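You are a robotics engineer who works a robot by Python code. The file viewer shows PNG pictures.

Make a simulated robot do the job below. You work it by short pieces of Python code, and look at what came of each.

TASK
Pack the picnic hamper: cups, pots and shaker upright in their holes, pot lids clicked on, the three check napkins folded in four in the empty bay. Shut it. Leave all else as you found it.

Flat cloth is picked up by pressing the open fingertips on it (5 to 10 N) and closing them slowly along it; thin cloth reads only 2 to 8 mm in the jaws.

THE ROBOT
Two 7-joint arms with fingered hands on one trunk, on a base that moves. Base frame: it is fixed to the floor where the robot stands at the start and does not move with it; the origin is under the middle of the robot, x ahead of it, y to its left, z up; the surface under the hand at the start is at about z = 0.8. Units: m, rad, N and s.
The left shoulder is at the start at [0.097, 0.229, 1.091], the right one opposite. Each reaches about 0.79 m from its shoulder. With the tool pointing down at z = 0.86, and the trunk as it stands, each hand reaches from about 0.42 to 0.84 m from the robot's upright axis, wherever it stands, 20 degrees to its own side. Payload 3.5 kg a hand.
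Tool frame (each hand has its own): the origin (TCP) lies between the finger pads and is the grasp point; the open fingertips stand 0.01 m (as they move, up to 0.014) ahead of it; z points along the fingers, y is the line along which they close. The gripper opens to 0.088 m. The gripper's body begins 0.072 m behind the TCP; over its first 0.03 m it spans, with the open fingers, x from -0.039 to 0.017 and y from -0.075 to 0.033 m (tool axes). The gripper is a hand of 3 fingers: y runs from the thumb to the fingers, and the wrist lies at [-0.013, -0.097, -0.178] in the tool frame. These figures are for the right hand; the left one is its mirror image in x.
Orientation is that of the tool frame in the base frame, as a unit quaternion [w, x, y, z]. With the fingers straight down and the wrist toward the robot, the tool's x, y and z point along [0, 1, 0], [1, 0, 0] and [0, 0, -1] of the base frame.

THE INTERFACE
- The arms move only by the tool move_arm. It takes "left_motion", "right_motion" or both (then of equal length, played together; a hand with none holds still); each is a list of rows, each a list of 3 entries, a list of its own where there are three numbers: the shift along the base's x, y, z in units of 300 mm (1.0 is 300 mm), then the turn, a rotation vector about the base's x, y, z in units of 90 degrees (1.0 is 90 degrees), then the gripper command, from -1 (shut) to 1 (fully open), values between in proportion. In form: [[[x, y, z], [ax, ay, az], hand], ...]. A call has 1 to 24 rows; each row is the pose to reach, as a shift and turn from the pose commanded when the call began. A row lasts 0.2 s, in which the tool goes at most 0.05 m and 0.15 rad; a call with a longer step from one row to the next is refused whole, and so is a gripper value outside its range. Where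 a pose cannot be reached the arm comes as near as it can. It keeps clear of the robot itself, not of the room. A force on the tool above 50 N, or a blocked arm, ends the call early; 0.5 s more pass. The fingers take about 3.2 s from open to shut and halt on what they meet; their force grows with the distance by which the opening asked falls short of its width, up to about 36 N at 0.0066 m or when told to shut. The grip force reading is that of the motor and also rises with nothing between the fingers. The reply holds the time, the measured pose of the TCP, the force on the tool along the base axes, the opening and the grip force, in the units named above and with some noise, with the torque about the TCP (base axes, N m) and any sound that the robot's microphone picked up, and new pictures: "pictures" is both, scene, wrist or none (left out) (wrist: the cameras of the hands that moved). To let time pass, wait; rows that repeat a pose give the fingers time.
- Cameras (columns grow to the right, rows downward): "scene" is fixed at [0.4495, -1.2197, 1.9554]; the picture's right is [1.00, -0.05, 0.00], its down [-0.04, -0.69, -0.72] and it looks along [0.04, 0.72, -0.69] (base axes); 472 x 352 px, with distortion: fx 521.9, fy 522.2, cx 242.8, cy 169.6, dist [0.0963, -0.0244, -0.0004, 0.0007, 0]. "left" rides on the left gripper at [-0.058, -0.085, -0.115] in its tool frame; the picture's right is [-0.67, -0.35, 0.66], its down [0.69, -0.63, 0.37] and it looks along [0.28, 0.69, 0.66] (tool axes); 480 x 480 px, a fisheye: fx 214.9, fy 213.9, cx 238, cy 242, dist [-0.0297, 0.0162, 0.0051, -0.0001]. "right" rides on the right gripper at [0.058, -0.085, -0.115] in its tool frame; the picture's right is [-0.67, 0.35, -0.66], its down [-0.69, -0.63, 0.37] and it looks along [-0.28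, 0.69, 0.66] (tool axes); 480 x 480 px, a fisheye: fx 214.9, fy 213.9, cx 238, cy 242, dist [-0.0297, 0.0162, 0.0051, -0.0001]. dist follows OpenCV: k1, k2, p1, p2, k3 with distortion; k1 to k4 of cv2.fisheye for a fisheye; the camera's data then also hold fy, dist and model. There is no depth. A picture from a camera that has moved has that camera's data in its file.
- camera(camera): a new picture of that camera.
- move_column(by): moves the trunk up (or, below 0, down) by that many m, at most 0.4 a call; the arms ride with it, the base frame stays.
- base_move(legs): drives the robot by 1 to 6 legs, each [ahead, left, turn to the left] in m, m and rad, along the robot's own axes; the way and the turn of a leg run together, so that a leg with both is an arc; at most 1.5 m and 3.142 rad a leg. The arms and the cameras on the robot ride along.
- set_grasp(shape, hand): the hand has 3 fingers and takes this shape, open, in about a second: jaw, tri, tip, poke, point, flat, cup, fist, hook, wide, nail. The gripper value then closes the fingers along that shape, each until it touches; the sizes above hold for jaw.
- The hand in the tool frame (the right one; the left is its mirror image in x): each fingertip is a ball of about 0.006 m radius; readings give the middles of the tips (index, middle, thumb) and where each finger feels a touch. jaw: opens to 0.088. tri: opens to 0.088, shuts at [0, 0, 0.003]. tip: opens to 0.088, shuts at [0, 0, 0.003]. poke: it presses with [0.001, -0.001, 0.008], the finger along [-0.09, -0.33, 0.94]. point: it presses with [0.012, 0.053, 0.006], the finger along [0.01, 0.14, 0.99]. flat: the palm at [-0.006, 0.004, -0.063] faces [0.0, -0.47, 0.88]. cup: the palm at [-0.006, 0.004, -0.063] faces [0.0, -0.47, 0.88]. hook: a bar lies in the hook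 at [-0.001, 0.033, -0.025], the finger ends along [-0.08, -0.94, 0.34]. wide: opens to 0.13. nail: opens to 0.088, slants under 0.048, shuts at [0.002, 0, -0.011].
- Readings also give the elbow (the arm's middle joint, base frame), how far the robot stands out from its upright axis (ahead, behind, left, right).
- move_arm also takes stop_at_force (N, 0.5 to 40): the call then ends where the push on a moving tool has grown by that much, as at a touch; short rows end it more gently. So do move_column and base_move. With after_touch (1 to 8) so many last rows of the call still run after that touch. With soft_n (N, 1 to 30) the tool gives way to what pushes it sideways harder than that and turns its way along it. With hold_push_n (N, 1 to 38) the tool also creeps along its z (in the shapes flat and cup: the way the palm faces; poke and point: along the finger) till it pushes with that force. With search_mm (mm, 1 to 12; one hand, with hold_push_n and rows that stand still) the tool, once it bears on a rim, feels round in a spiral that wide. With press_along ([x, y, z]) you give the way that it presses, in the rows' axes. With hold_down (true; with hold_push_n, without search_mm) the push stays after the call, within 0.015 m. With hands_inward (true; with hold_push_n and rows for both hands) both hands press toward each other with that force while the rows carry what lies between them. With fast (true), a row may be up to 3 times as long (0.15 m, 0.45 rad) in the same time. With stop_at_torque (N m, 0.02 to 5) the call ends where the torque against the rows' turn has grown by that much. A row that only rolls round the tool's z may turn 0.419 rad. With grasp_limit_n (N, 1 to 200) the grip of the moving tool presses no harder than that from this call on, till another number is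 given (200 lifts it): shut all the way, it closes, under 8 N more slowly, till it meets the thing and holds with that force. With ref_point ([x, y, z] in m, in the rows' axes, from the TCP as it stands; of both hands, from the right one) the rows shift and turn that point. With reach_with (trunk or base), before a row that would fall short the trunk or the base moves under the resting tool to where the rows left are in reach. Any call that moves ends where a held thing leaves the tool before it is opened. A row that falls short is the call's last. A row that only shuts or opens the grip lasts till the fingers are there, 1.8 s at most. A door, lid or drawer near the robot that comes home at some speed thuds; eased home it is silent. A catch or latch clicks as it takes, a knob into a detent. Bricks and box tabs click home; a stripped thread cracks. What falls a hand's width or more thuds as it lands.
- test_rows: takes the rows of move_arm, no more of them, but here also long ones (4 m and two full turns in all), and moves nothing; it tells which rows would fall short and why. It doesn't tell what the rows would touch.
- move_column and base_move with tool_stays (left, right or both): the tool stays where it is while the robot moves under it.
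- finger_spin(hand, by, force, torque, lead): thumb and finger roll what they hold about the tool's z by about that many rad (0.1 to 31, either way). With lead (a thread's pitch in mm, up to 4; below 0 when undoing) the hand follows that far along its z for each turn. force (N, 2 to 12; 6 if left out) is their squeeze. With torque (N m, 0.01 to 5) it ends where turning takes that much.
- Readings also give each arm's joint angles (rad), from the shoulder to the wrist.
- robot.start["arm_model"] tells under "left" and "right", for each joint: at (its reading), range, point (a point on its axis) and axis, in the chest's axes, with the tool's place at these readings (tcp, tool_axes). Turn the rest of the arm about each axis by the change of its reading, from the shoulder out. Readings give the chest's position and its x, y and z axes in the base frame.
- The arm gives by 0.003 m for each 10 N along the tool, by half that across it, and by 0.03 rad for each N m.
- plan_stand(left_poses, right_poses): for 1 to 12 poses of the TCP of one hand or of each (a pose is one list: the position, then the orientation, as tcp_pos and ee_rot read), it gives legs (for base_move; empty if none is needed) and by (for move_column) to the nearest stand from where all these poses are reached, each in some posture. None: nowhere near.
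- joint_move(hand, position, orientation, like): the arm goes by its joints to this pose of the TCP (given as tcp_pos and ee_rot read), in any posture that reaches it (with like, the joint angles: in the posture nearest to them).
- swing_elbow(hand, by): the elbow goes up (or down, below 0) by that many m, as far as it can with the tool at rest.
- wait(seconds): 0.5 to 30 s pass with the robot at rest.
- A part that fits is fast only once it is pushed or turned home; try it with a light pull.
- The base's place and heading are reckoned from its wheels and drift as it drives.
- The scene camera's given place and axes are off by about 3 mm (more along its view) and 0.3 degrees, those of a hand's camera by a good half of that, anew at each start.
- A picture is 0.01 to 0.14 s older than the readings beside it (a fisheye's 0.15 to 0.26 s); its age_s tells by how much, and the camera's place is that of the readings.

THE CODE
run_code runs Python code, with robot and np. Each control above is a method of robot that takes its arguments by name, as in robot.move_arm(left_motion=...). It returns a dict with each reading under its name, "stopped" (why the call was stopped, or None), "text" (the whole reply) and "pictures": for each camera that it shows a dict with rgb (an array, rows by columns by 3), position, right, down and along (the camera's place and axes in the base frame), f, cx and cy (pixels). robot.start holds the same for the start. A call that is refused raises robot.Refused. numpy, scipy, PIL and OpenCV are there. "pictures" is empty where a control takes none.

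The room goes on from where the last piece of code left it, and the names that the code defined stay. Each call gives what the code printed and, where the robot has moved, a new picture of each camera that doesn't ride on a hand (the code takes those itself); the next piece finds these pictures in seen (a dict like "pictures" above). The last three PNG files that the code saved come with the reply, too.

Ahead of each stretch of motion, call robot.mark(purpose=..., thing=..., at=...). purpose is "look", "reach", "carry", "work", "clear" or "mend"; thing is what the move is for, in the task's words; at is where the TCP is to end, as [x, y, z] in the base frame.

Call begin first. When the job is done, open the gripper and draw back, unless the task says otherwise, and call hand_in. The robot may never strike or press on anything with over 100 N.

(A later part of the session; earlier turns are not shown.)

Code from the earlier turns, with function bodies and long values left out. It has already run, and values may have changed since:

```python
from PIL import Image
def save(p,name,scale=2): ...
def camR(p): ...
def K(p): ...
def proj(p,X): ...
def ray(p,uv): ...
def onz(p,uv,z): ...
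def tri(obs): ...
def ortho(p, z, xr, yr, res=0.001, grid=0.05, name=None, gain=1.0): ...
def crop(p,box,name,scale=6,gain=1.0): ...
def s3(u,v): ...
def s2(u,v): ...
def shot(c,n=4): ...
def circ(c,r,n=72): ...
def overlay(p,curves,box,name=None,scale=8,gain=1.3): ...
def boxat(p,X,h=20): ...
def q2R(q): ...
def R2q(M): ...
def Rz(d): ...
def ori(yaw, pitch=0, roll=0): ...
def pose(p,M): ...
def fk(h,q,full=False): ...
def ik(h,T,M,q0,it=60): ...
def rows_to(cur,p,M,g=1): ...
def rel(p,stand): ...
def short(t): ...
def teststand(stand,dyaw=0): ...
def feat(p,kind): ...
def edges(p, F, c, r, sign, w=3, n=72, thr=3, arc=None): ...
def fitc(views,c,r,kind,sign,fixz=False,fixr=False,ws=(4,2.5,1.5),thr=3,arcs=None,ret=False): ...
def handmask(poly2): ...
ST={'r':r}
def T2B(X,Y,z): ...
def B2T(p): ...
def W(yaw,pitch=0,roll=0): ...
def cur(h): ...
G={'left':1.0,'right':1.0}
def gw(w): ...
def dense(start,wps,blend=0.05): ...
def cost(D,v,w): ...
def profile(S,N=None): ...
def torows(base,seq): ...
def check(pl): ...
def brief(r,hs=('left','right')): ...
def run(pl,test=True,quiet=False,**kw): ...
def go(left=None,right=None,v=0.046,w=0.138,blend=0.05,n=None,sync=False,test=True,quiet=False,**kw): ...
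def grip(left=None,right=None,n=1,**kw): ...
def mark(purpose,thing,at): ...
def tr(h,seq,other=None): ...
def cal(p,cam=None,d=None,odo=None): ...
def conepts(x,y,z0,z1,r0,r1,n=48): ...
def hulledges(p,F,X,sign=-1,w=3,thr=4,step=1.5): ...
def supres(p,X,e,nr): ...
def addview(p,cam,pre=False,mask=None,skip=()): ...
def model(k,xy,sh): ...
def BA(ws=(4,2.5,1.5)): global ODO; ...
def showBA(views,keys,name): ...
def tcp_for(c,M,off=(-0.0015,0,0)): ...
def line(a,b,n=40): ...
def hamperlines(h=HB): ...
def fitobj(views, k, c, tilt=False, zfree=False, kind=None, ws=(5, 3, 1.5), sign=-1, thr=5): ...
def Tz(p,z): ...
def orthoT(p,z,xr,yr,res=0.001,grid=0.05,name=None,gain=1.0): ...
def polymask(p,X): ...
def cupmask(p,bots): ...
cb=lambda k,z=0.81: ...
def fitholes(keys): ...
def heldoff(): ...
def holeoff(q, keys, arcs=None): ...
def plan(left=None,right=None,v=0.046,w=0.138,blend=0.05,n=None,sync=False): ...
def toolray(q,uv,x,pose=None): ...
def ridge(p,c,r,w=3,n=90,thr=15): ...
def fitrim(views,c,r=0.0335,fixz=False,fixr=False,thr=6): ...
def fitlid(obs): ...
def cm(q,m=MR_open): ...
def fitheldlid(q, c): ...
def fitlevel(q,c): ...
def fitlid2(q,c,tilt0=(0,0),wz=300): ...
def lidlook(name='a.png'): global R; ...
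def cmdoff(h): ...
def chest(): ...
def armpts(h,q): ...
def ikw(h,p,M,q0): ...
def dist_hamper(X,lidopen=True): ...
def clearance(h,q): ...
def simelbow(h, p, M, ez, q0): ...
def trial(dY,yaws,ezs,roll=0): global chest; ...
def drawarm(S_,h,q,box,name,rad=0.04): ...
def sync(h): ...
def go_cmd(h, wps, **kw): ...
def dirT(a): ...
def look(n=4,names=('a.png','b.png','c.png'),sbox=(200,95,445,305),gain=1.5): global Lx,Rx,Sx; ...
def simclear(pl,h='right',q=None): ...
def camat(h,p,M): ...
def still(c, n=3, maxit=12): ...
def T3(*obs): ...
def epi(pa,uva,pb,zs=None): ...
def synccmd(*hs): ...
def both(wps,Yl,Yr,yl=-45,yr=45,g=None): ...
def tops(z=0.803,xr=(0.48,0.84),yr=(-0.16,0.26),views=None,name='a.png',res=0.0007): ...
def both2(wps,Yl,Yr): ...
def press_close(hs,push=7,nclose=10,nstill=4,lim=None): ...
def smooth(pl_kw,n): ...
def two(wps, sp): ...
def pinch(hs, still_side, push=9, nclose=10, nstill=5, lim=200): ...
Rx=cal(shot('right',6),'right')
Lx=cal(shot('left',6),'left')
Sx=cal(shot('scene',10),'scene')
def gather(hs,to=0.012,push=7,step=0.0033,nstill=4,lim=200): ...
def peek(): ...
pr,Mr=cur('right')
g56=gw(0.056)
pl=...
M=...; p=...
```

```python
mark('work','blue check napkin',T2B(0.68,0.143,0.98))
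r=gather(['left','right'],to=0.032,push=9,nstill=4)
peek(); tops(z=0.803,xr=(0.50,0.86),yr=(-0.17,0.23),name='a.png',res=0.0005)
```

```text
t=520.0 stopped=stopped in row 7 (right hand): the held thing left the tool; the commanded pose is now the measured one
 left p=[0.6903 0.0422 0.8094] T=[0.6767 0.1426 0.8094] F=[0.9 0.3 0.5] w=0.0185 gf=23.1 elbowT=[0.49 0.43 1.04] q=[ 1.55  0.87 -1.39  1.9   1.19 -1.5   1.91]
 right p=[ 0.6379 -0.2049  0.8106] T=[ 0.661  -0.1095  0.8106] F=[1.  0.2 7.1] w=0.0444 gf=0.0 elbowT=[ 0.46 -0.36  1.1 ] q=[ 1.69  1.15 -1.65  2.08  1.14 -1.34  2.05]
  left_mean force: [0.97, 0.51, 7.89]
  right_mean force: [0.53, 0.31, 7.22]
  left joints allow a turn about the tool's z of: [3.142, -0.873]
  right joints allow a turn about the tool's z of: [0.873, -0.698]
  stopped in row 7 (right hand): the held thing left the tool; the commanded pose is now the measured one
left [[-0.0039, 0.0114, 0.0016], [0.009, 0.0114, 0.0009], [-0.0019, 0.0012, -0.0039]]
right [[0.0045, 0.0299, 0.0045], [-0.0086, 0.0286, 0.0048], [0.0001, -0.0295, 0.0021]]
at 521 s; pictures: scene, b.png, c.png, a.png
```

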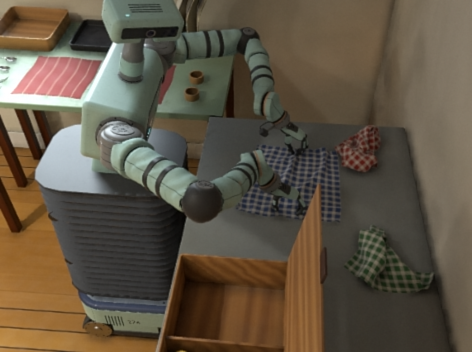

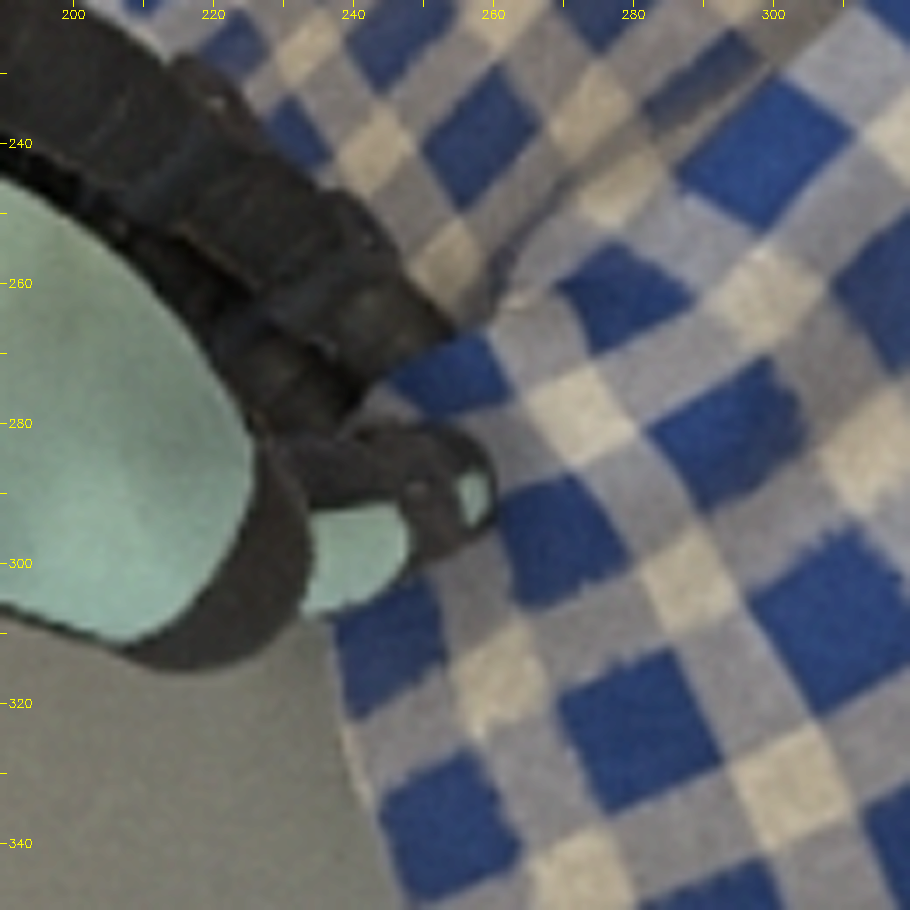

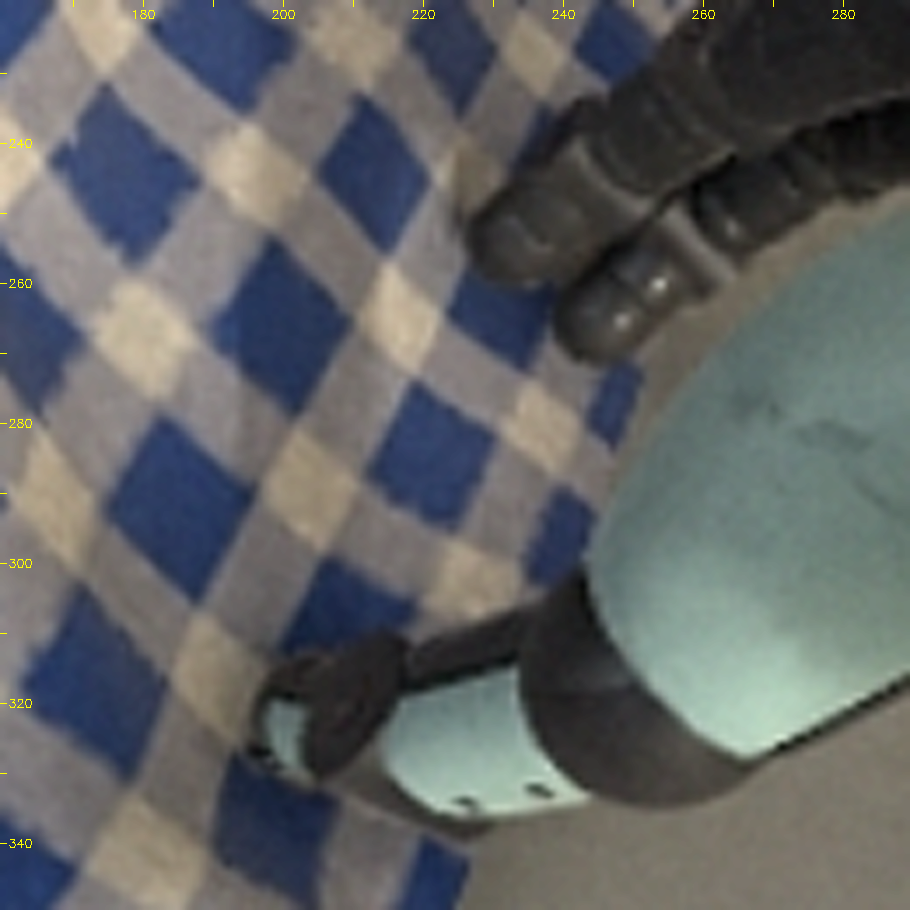

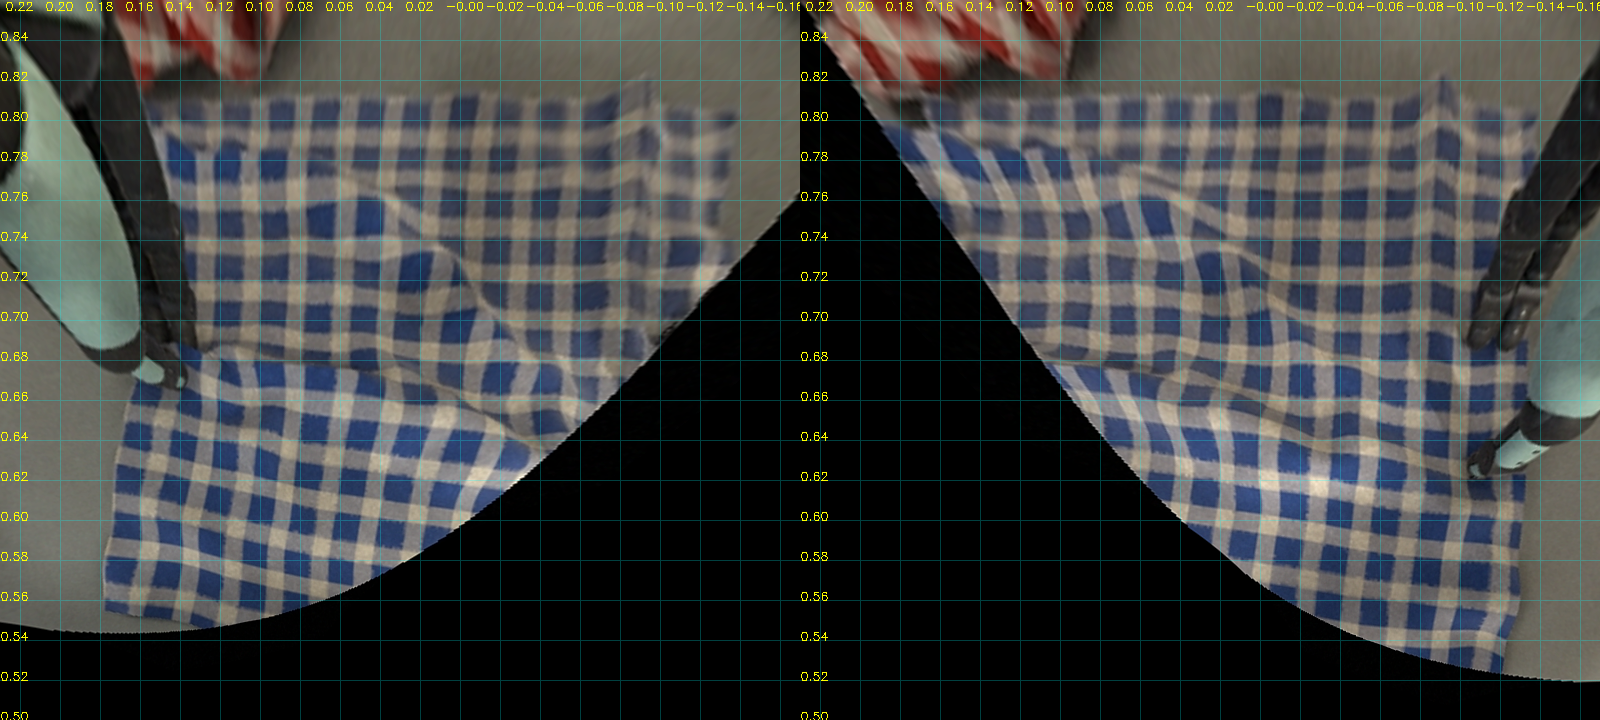

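```python
G['right']=gw(0.0444); G['left']=-1.0
go(right=[(T2B(0.659,-0.11,0.8155),W(-4,2.6),gw(0.052)),(T2B(0.657,-0.11,0.8135),W(-4,3),gw(0.052))],n=2,test=False,blend=0)
r=gather(['right'],to=0.022,push=9,nstill=3)
peek(); tops(z=0.803,xr=(0.50,0.86),yr=(-0.17,0.23),name='a.png',res=0.0005)
brief(r)
```

```text
t=522.1 stopped=None
 right p=[ 0.6333 -0.2044  0.8116] T=[ 0.6564 -0.1097  0.8116] F=[-0.1 -0.6  1.4] w=0.0511 gf=0.0 elbowT=[ 0.45 -0.36  1.1 ] q=[ 1.69  1.16 -1.66  2.11  1.12 -1.37  2.09]
  right joints allow a turn about the tool's z of: [0.698, -0.873]
t=525.4 stopped=None
 right p=[ 0.6354 -0.2041  0.811 ] T=[ 0.6584 -0.1091  0.811 ] F=[ 3.2 -1.6 17.1] w=0.0199 gf=0.2 elbowT=[ 0.45 -0.36  1.1 ] q=[ 1.68  1.15 -1.65  2.1   1.1  -1.37  2.09]
  left_mean force: [1.47, 0.22, 4.09]
  right_mean force: [-0.38, -0.37, 8.68]
  right_touch: [-, -, [0.004, -0.0181, 0.0101]]
  right joints allow a turn about the tool's z of: [0.698, -0.873]
right [[0.0056, 0.0177, 0.0034], [-0.0091, 0.018, 0.0056], [0.001, -0.016, 0.0023]]
t=525.4 stopped=None
 left p=[0.6901 0.0424 0.8102] T=[0.6765 0.1428 0.8102] F=[1.3 0.3 5.4] w=0.0066 gf=0.7 elbowT=[0.49 0.43 1.04] q=[ 1.55  0.87 -1.39  1.9   1.19 -1.5   1.91]
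 right p=[ 0.6354 -0.2041  0.811 ] T=[ 0.6584 -0.1091  0.811 ] F=[ 3.2 -1.6 17.1] w=0.0199 gf=0.2 elbowT=[ 0.45 -0.36  1.1 ] q=[ 1.68  1.15 -1.65  2.1   1.1  -1.37  2.09]
  left_mean force: [1.47, 0.22, 4.09]
  right_mean force: [-0.38, -0.37, 8.68]
  right_touch: [-, -, [0.004, -0.0181, 0.0101]]
  right joints allow a turn about the tool's z of: [0.698, -0.873]
at 526 s; pictures: scene, b.png, c.png, a.png
```

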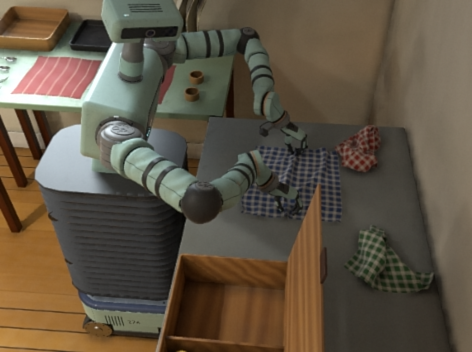

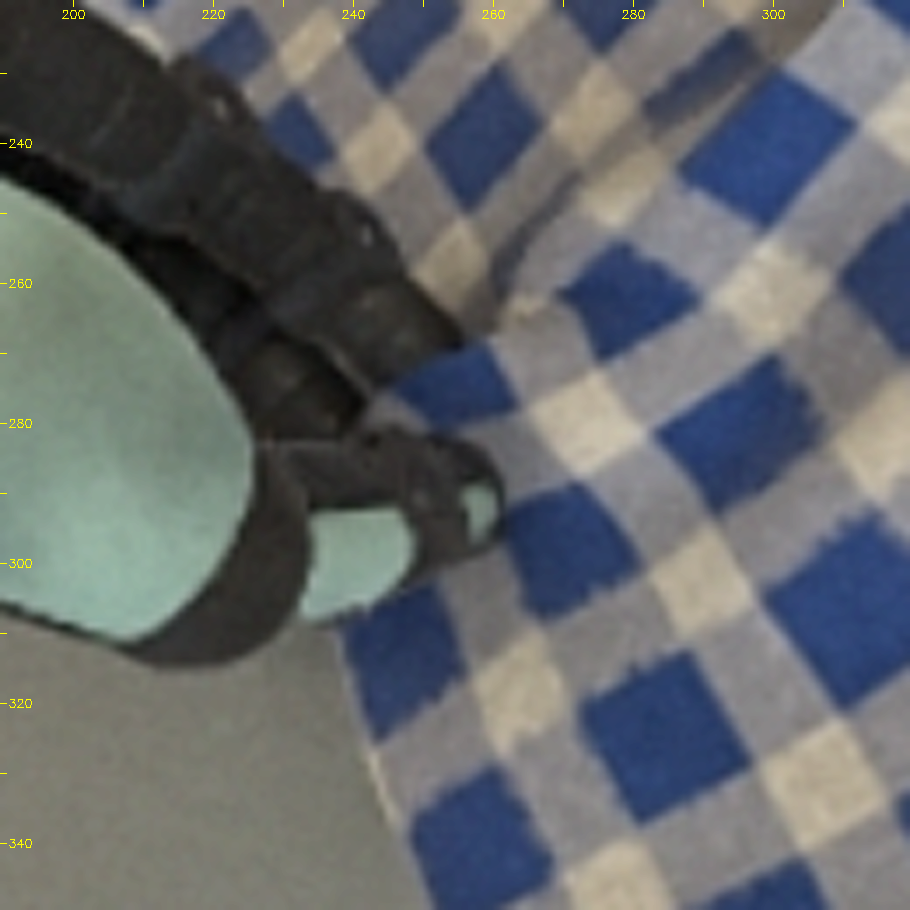

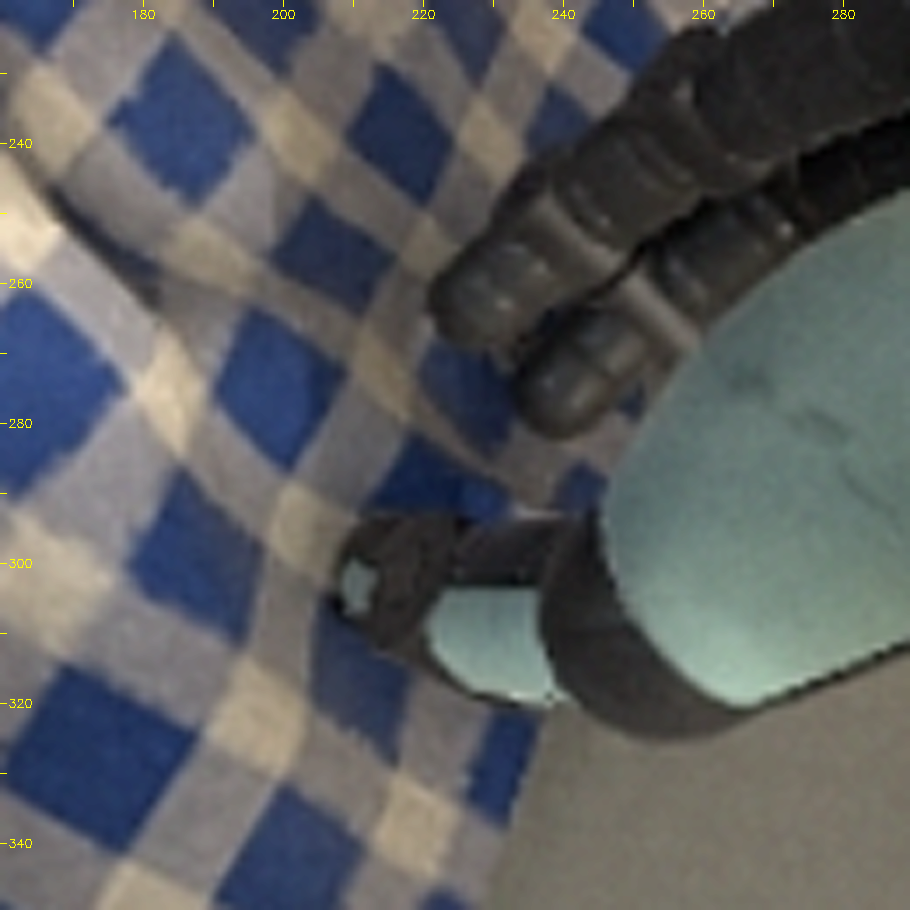

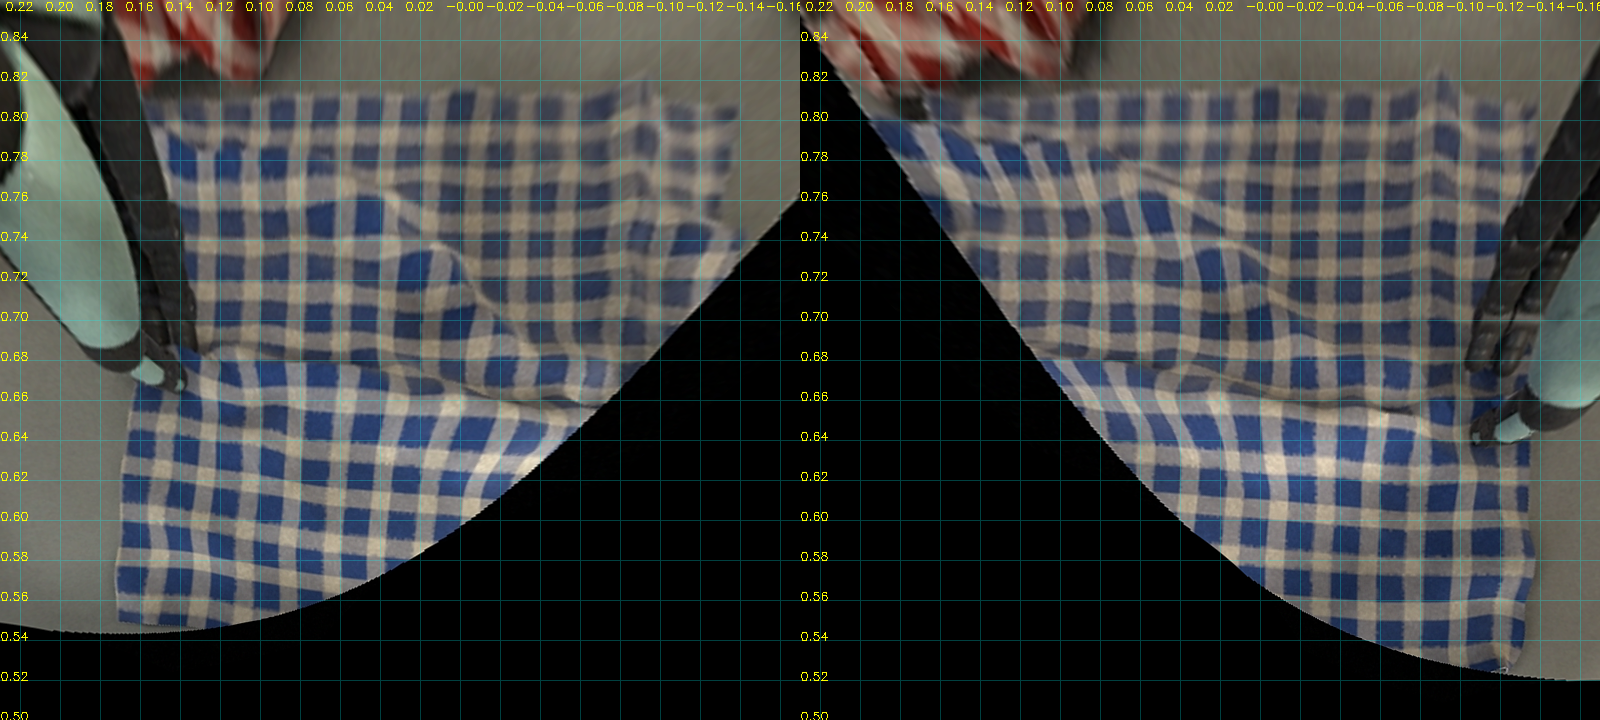

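```python
synccmd('left','right')
pl={}
p,M=cur('right'); g0=G['right']; n=6
pl['right']=[(p,W(-4,1.5),g0),(p,W(-4,0.5),g0)]+[(p,W(-4,0.5),g0+(-1-g0)*(i+1)/n) for i in range(n)]+[(p,W(-4,0.5),-1)]
p,M=cur('left')
pl['left']=[(p,M,gw(0.0066))]*6+[(p,M,-1)]*3
r=run(pl,test=False,hold_push_n=7,grasp_limit_n=20)
print(r['left_fingertips'],r['right_fingertips'])
peek()
```

```text
t=530.0 stopped=None
 right p=[ 0.6337 -0.2047  0.8089] T=[ 0.6568 -0.1099  0.8089] F=[ 0.8 -1.4  8.8] w=0.0024 gf=20.1 elbowT=[ 0.46 -0.36  1.1 ] q=[ 1.69  1.15 -1.65  2.08  1.16 -1.35  2.05]
 left p=[0.6902 0.0422 0.8114] T=[0.6766 0.1426 0.8114] F=[0.3 1.7 6.5] w=0.0000 gf=20.2 elbowT=[0.49 0.43 1.04] q=[ 1.55  0.87 -1.38  1.9   1.2  -1.5   1.9 ]
  left_mean force: [0.72, 0.28, 7.44]
  right_mean force: [0.18, -0.67, 7.38]
  left joints allow a turn about the tool's z of: [3.142, -0.873]
  right joints allow a turn about the tool's z of: [0.873, -0.698]
[[-0.0059, 0.0021, 0.0043], [0.0092, 0.0028, 0.004], [0.0015, -0.0052, 0.0044]] [[0.0073, 0.002, 0.0016], [-0.0088, 0.0053, 0.0019], [-0.0001, -0.0034, 0.0003]]
at 530 s; pictures: scene, b.png, c.png
```

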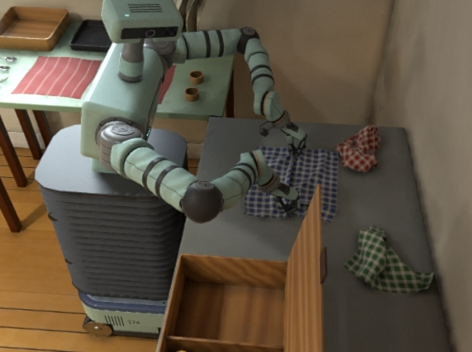

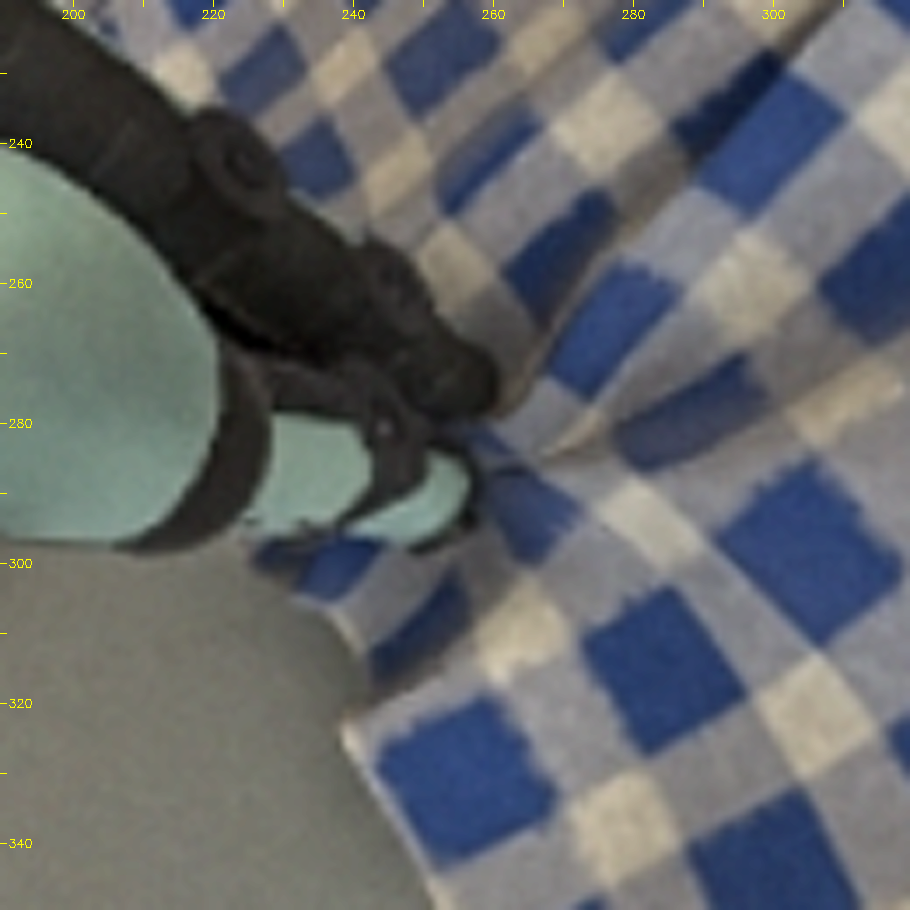

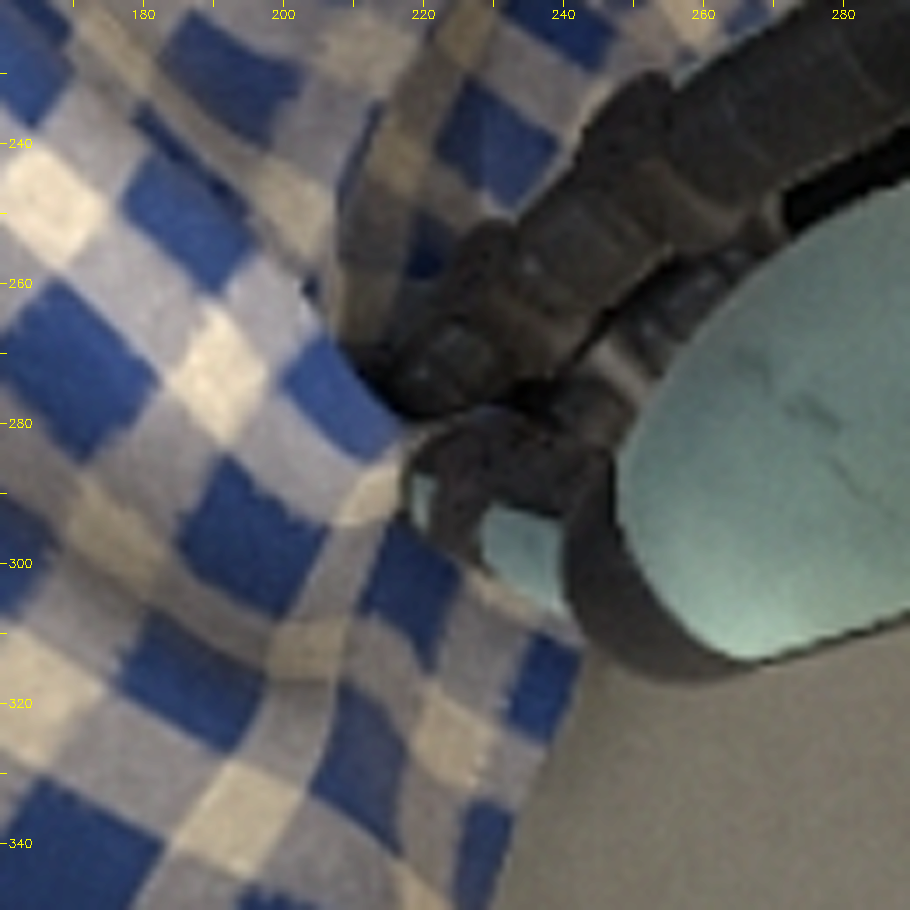

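```python
synccmd('left','right')
pl=smooth(dict(left=[(T2B(0.675,0.141,0.855),W(-3,0))],right=[(T2B(0.659,-0.108,0.855),W(-3,0))]),6)
r=run(pl); print(r['left_fingertips'],r['right_fingertips'])
peek(); crop(Sx,(225,125,360,230),'a.png',7,1.6)
```

```text
t=531.9 stopped=None
 left p=[0.6877 0.0408 0.8558] T=[0.6744 0.1408 0.8558] F=[ 0.3 -0.3 -0.1] w=0.0000 gf=20.1 elbowT=[0.49 0.43 1.07] q=[ 1.64  0.9  -1.35  1.93  1.36 -1.59  1.92]
 right p=[ 0.6376 -0.2033  0.855 ] T=[ 0.6605 -0.108   0.855 ] F=[-0.3  0.  -0.8] w=0.0007 gf=20.1 elbowT=[ 0.45 -0.37  1.12] q=[ 1.78  1.2  -1.61  2.1   1.32 -1.38  1.96]
  left joints allow a turn about the tool's z of: [2.618, -1.571]
  right joints allow a turn about the tool's z of: [1.571, -2.618]
[[-0.0062, 0.0025, 0.0032], [0.0088, 0.0029, 0.0046], [0.0019, -0.004, 0.0043]] [[0.0073, 0.002, 0.0016], [-0.0076, 0.0051, 0.0027], [-0.0005, -0.0025, 0.0011]]
at 532 s; pictures: scene, b.png, c.png, a.png
```

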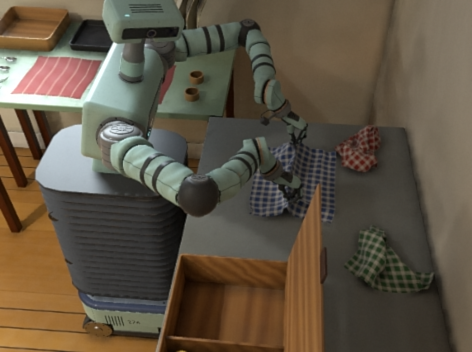

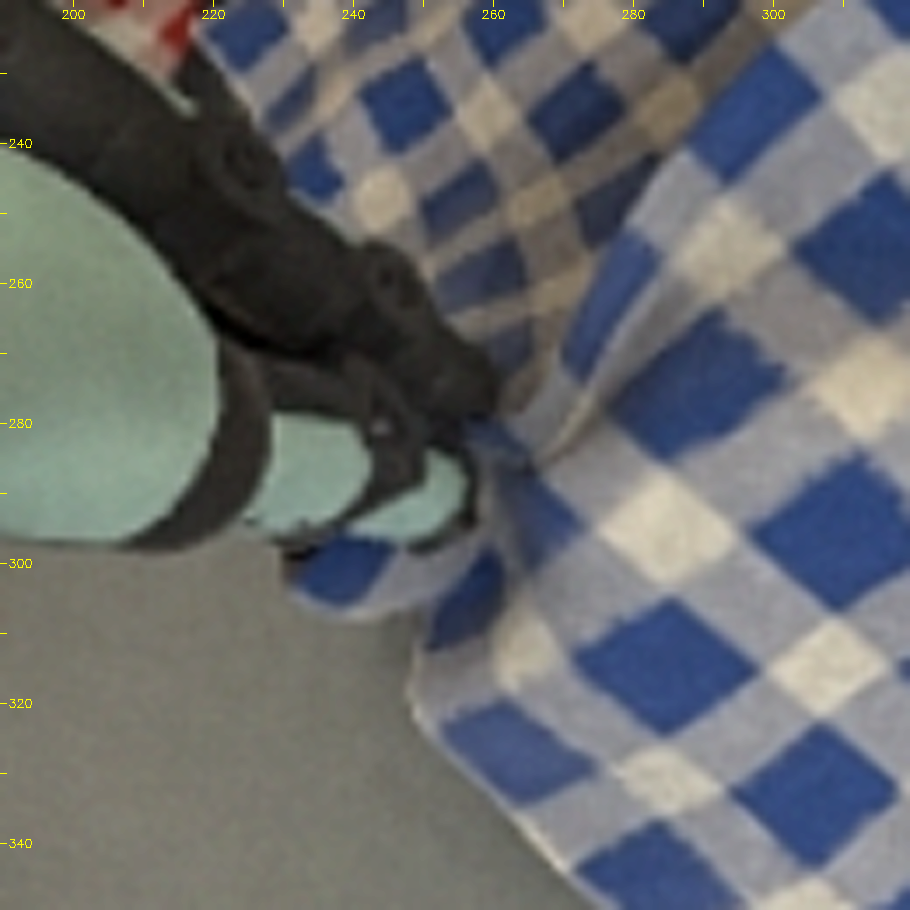

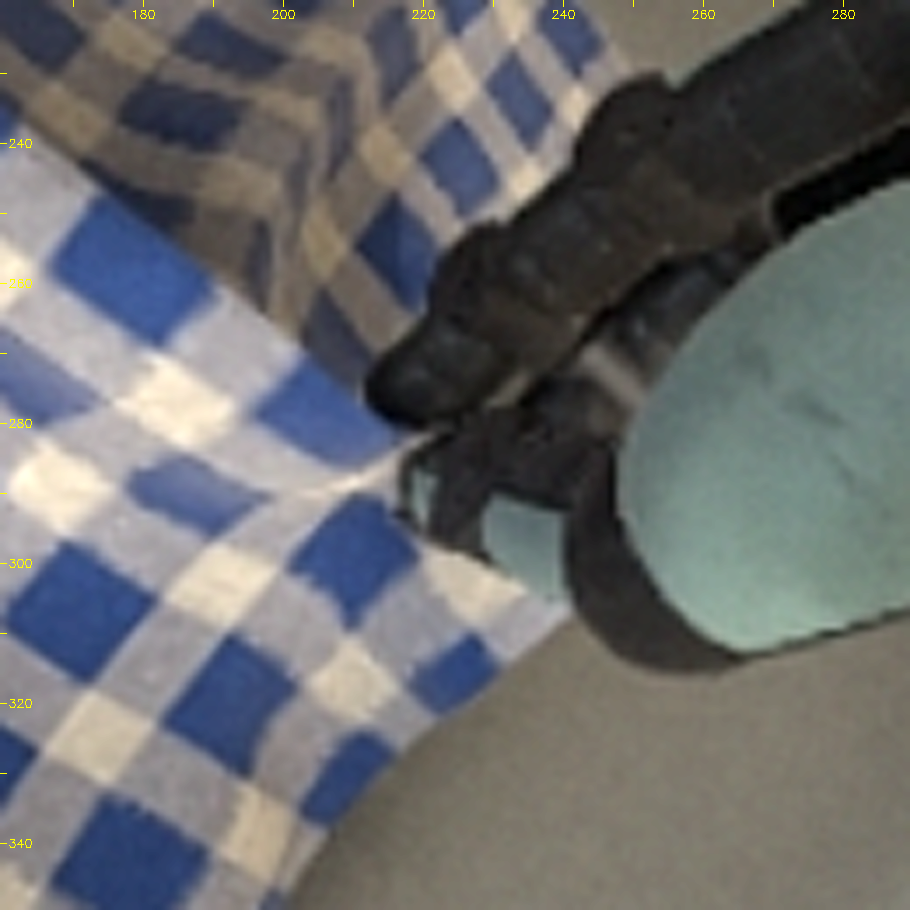

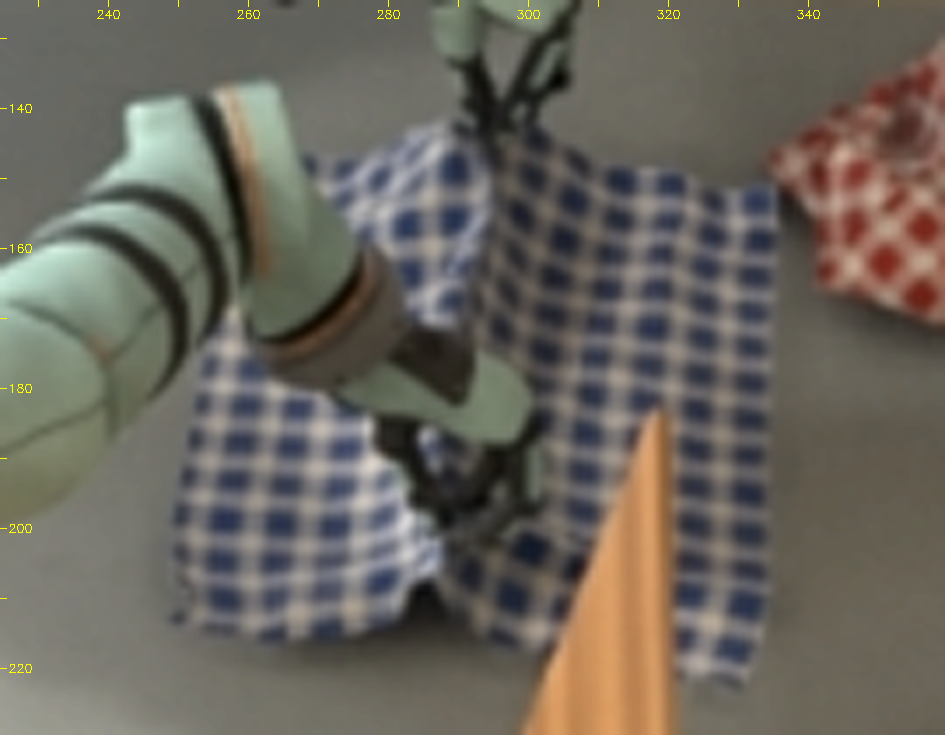

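```python
pl=smooth(two([(0.67,0.02,0.975,0,0)],0.249),10)
r=run(pl); print(still('left'))
look(5,sbox=(240,100,340,230))
```

```text
t=534.5 stopped=None
 left p=[0.6845 0.0455 0.9745] T=[0.6705 0.145  0.9745] F=[ 0.4 -0.2  0.4] w=0.0000 gf=20.1 elbowT=[0.48 0.43 1.14] q=[ 1.88  0.98 -1.27  1.92  1.72 -1.74  1.92]
 right p=[ 0.6473 -0.2006  0.9755] T=[ 0.6697 -0.1039  0.9755] F=[ 0.3  1.1 -0.4] w=0.0007 gf=20.0 elbowT=[ 0.43 -0.37  1.18] q=[ 2.02  1.27 -1.52  2.03  1.7  -1.45  1.71]
  left joints allow a turn about the tool's z of: [2.269, -1.396]
  right joints allow a turn about the tool's z of: [1.571, -1.92]
4.26101023094007
at 536 s; pictures: scene, a.png, b.png, c.png
```

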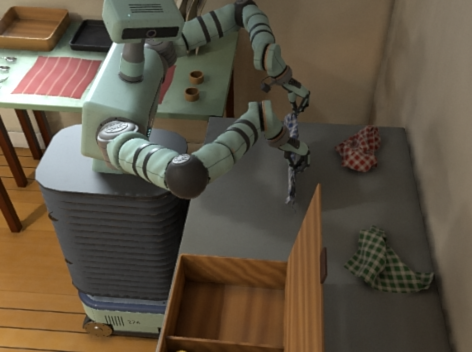

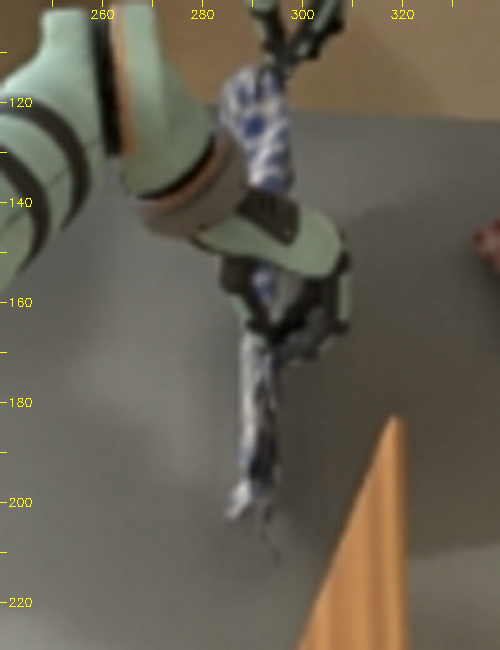

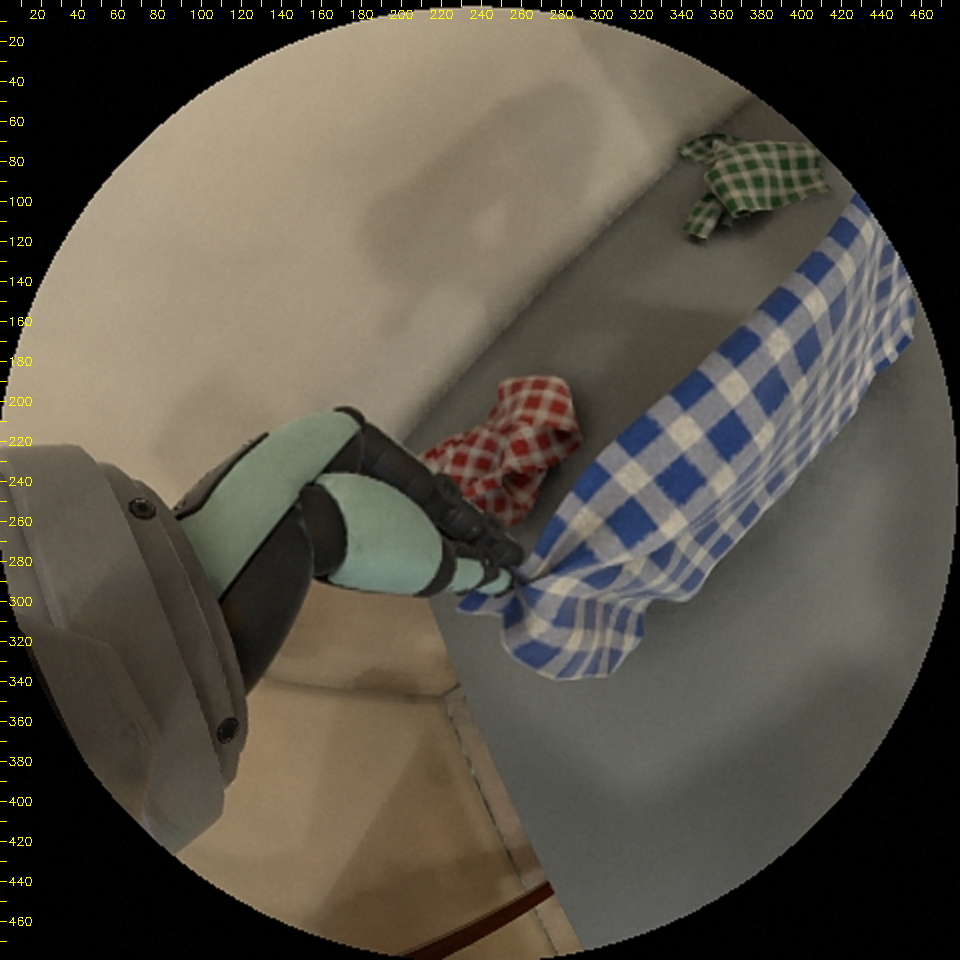

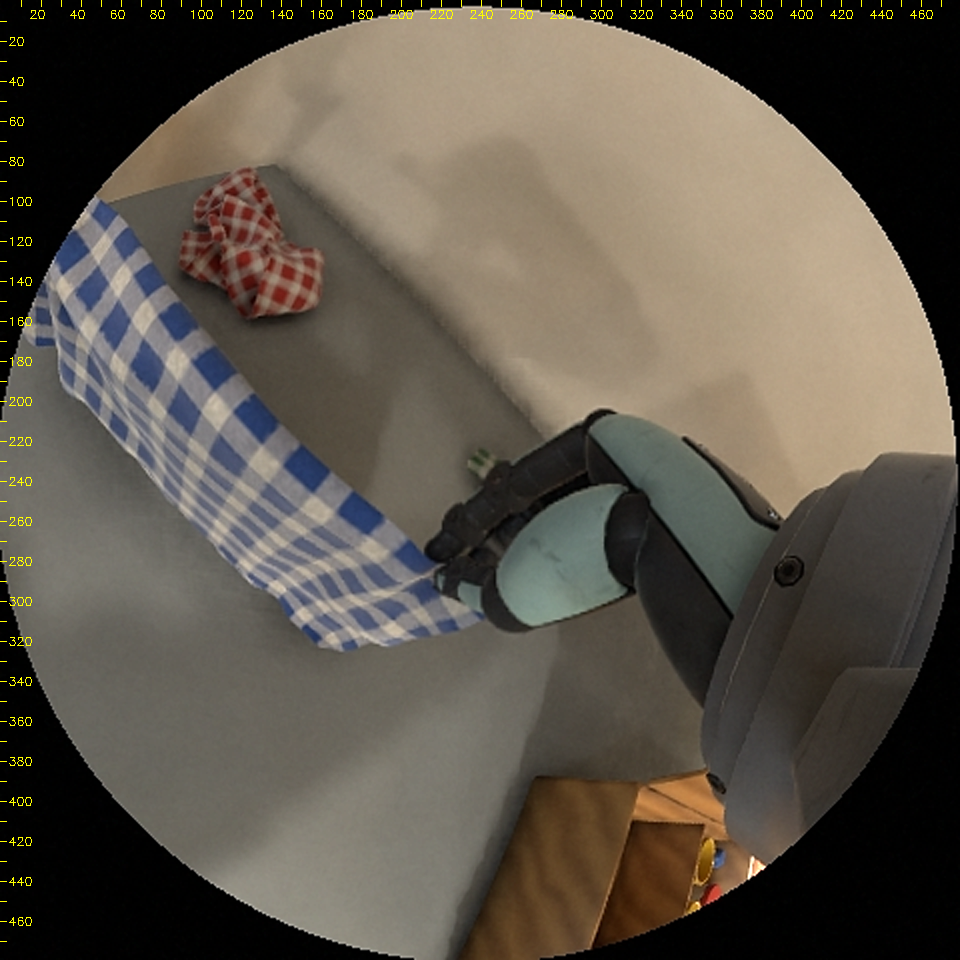

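```python
Sx=cal(shot('scene',24),'scene')
crop(Sx,(275,160,310,220),'a.png',16,1.8)
crop(Rx,(120,250,260,340),'b.png',7,1.6)
crop(Lx,(220,260,360,350),'c.png',7,1.6)
print('near half right corner',T3((Sx,(285.5,203)),(Rx,(160,321))),T3((Sx,(285.5,203)),(Rx,(170,325))),T3((Sx,(285.5,203)),(Lx,(456,168))))
print('near half left corner',T3((Lx,(321,317)),(Rx,(17,171))),T3((Lx,(304,336)),(Rx,(17,171))))
for z in (0.82,0.83,0.84): print(z,B2T(onz(Sx,(295,211),z)).round(3))
```

```text
near half right corner (array([ 0.6526, -0.1153,  0.8418]), [0.0007, 0.0007]) (array([ 0.6527, -0.1252,  0.8528]), [0.0011, 0.0011]) (array([ 0.652 , -0.1169,  0.8434]), [0.0001, 0.0001])
near half left corner (array([0.6462, 0.1389, 0.8638]), [0.0005, 0.0005]) (array([0.6592, 0.1894, 0.8008]), [0.0027, 0.0027])
0.82 [ 0.681 -0.125  0.82 ]
0.83 [ 0.68  -0.133  0.83 ]
0.84 [ 0.68  -0.142  0.84 ]
at 536 s; pictures: a.png, b.png, c.png
```

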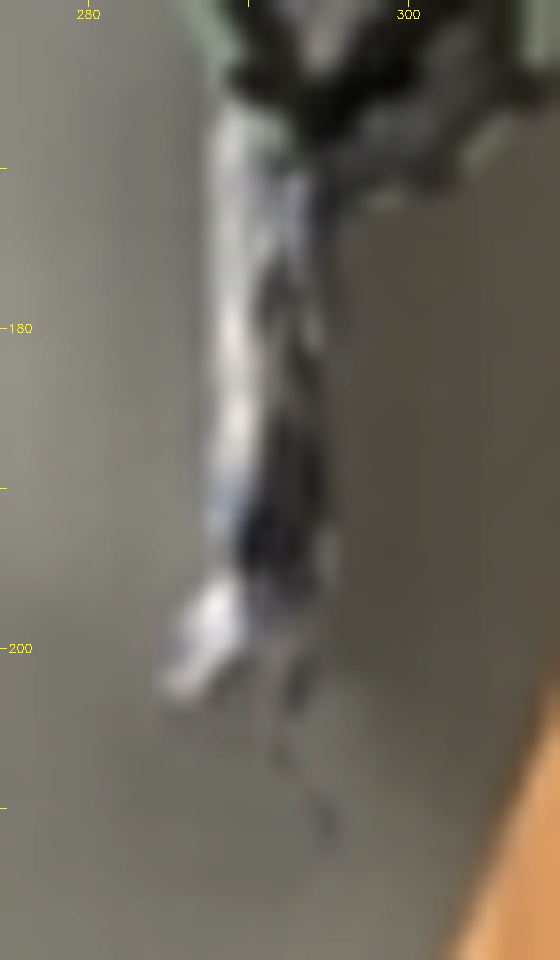

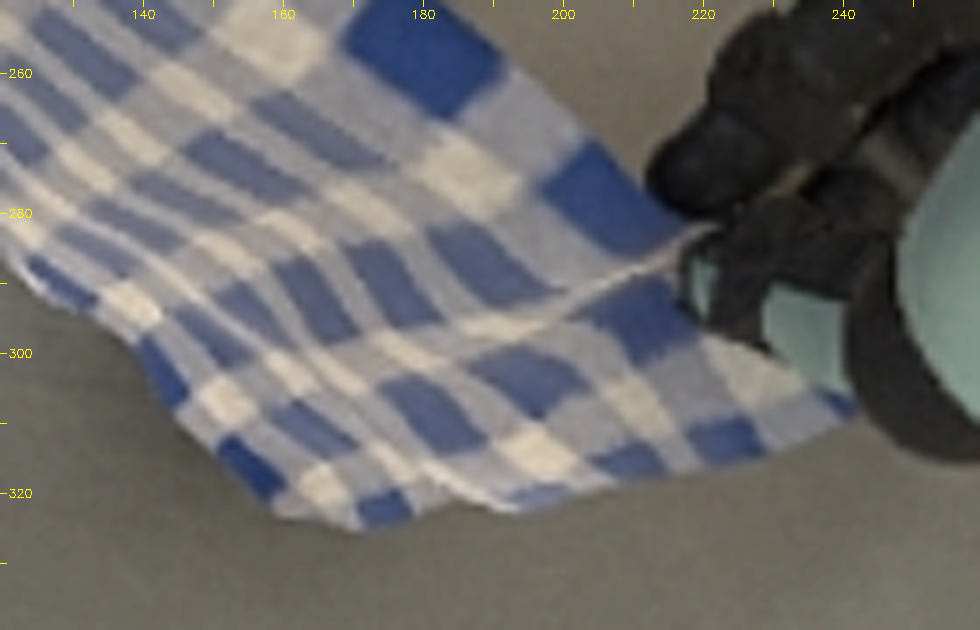

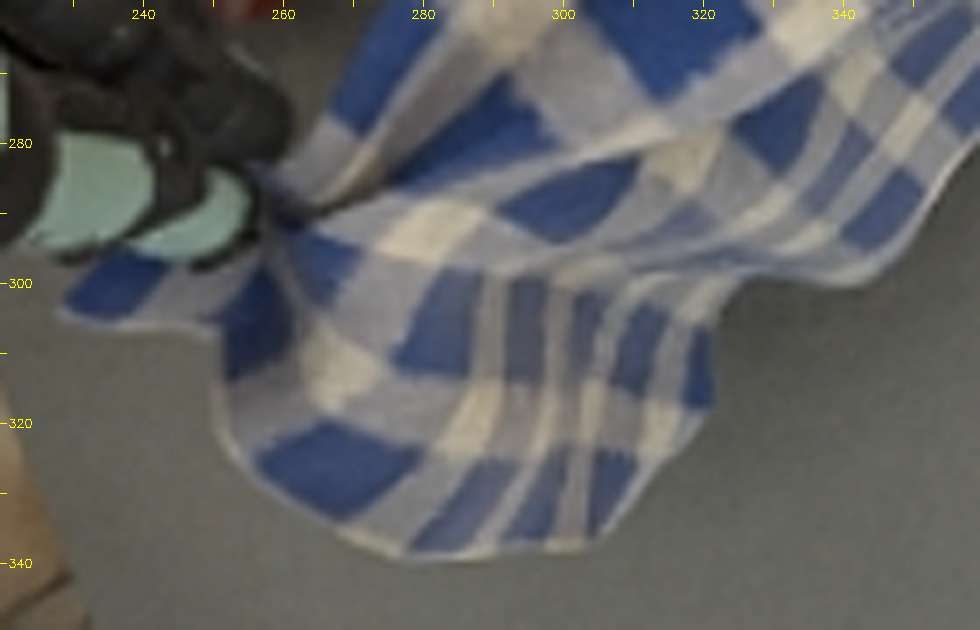

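```python
mark('work','blue check napkin',T2B(0.672,0.145,0.85))
pl=smooth(two([(0.535,0.02,0.968,-8,8)],0.249),12)
print(check(pl),simclear(pl)); run(pl); print(still('left'))
pl=smooth(two([(0.555,0.02,0.947,-8,8),(0.615,0.02,0.905,-5,5),(0.672,0.02,0.85,0,0)],0.249),12)
print(check(pl),simclear(pl)); run(pl)
look(4,sbox=(235,125,335,230))
tops(z=0.804,xr=(0.50,0.76),yr=(-0.17,0.23),name='b.png',res=0.0005)
```

```text
[] ((0.002, 'upper'), array([ 1.11,  0.91, -0.28,  2.49,  2.36, -2.84,  2.42]))
t=539.1 stopped=None
 left p=[0.5499 0.0641 0.9681] T=[0.5346 0.1437 0.9681] F=[ 0.  -0.3  1.1] w=0.0000 gf=20.3 elbowT=[0.46 0.45 1.18] q=[ 1.98  1.1  -1.3   2.43  1.82 -1.81  2.24]
 right p=[ 0.5135 -0.1824  0.9677] T=[ 0.5346 -0.1054  0.9677] F=[ 0.6  1.  -0.5] w=0.0007 gf=20.0 elbowT=[ 0.41 -0.41  1.07] q=[ 1.33  1.26 -0.6   2.52  1.95 -2.1   2.04]
  left joints allow a turn about the tool's z of: [2.269, -1.571]
  right joints allow a turn about the tool's z of: [0.698, -1.92]
8.625754178926744
[] ((-0.019, 'upper'), array([ 0.82,  0.31, -0.13,  2.  ,  1.08, -2.38,  1.32]))
t=543.0 stopped=stopped in row 10 (right hand): the arm was blocked (forearm on something outside); the commanded pose is now the measured one
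 left p=[0.6576 0.0495 0.8779] T=[0.6433 0.145  0.8779] F=[ 1.4 -1.5  0. ] w=0.0000 gf=20.1 elbowT=[0.48 0.44 1.09] q=[ 1.7   0.96 -1.36  2.07  1.44 -1.66  2.02]
 right p=[ 0.6208 -0.1969  0.8793] T=[ 0.6429 -0.1041  0.8793] F=[-0.3  0.8 -1.3] w=0.0007 gf=19.7 elbowT=[ 0.43 -0.37  0.98] q=[ 1.12  1.01 -0.68  2.16  1.45 -1.95  1.74]
  left joints allow a turn about the tool's z of: [2.618, -1.571]
  right joints allow a turn about the tool's z of: [0.698, -2.443]
  the right forearm leant on something, up to 45 N
  hardest press of base, trunk or arm so far: 33 N
  stops so far: 1
  stopped in row 10 (right hand): the arm was blocked (forearm on something outside); the commanded pose is now the measured one
at 543 s; hardest press of base, trunk or arm so far: 33 N; pictures: scene, a.png, c.png, b.png
```

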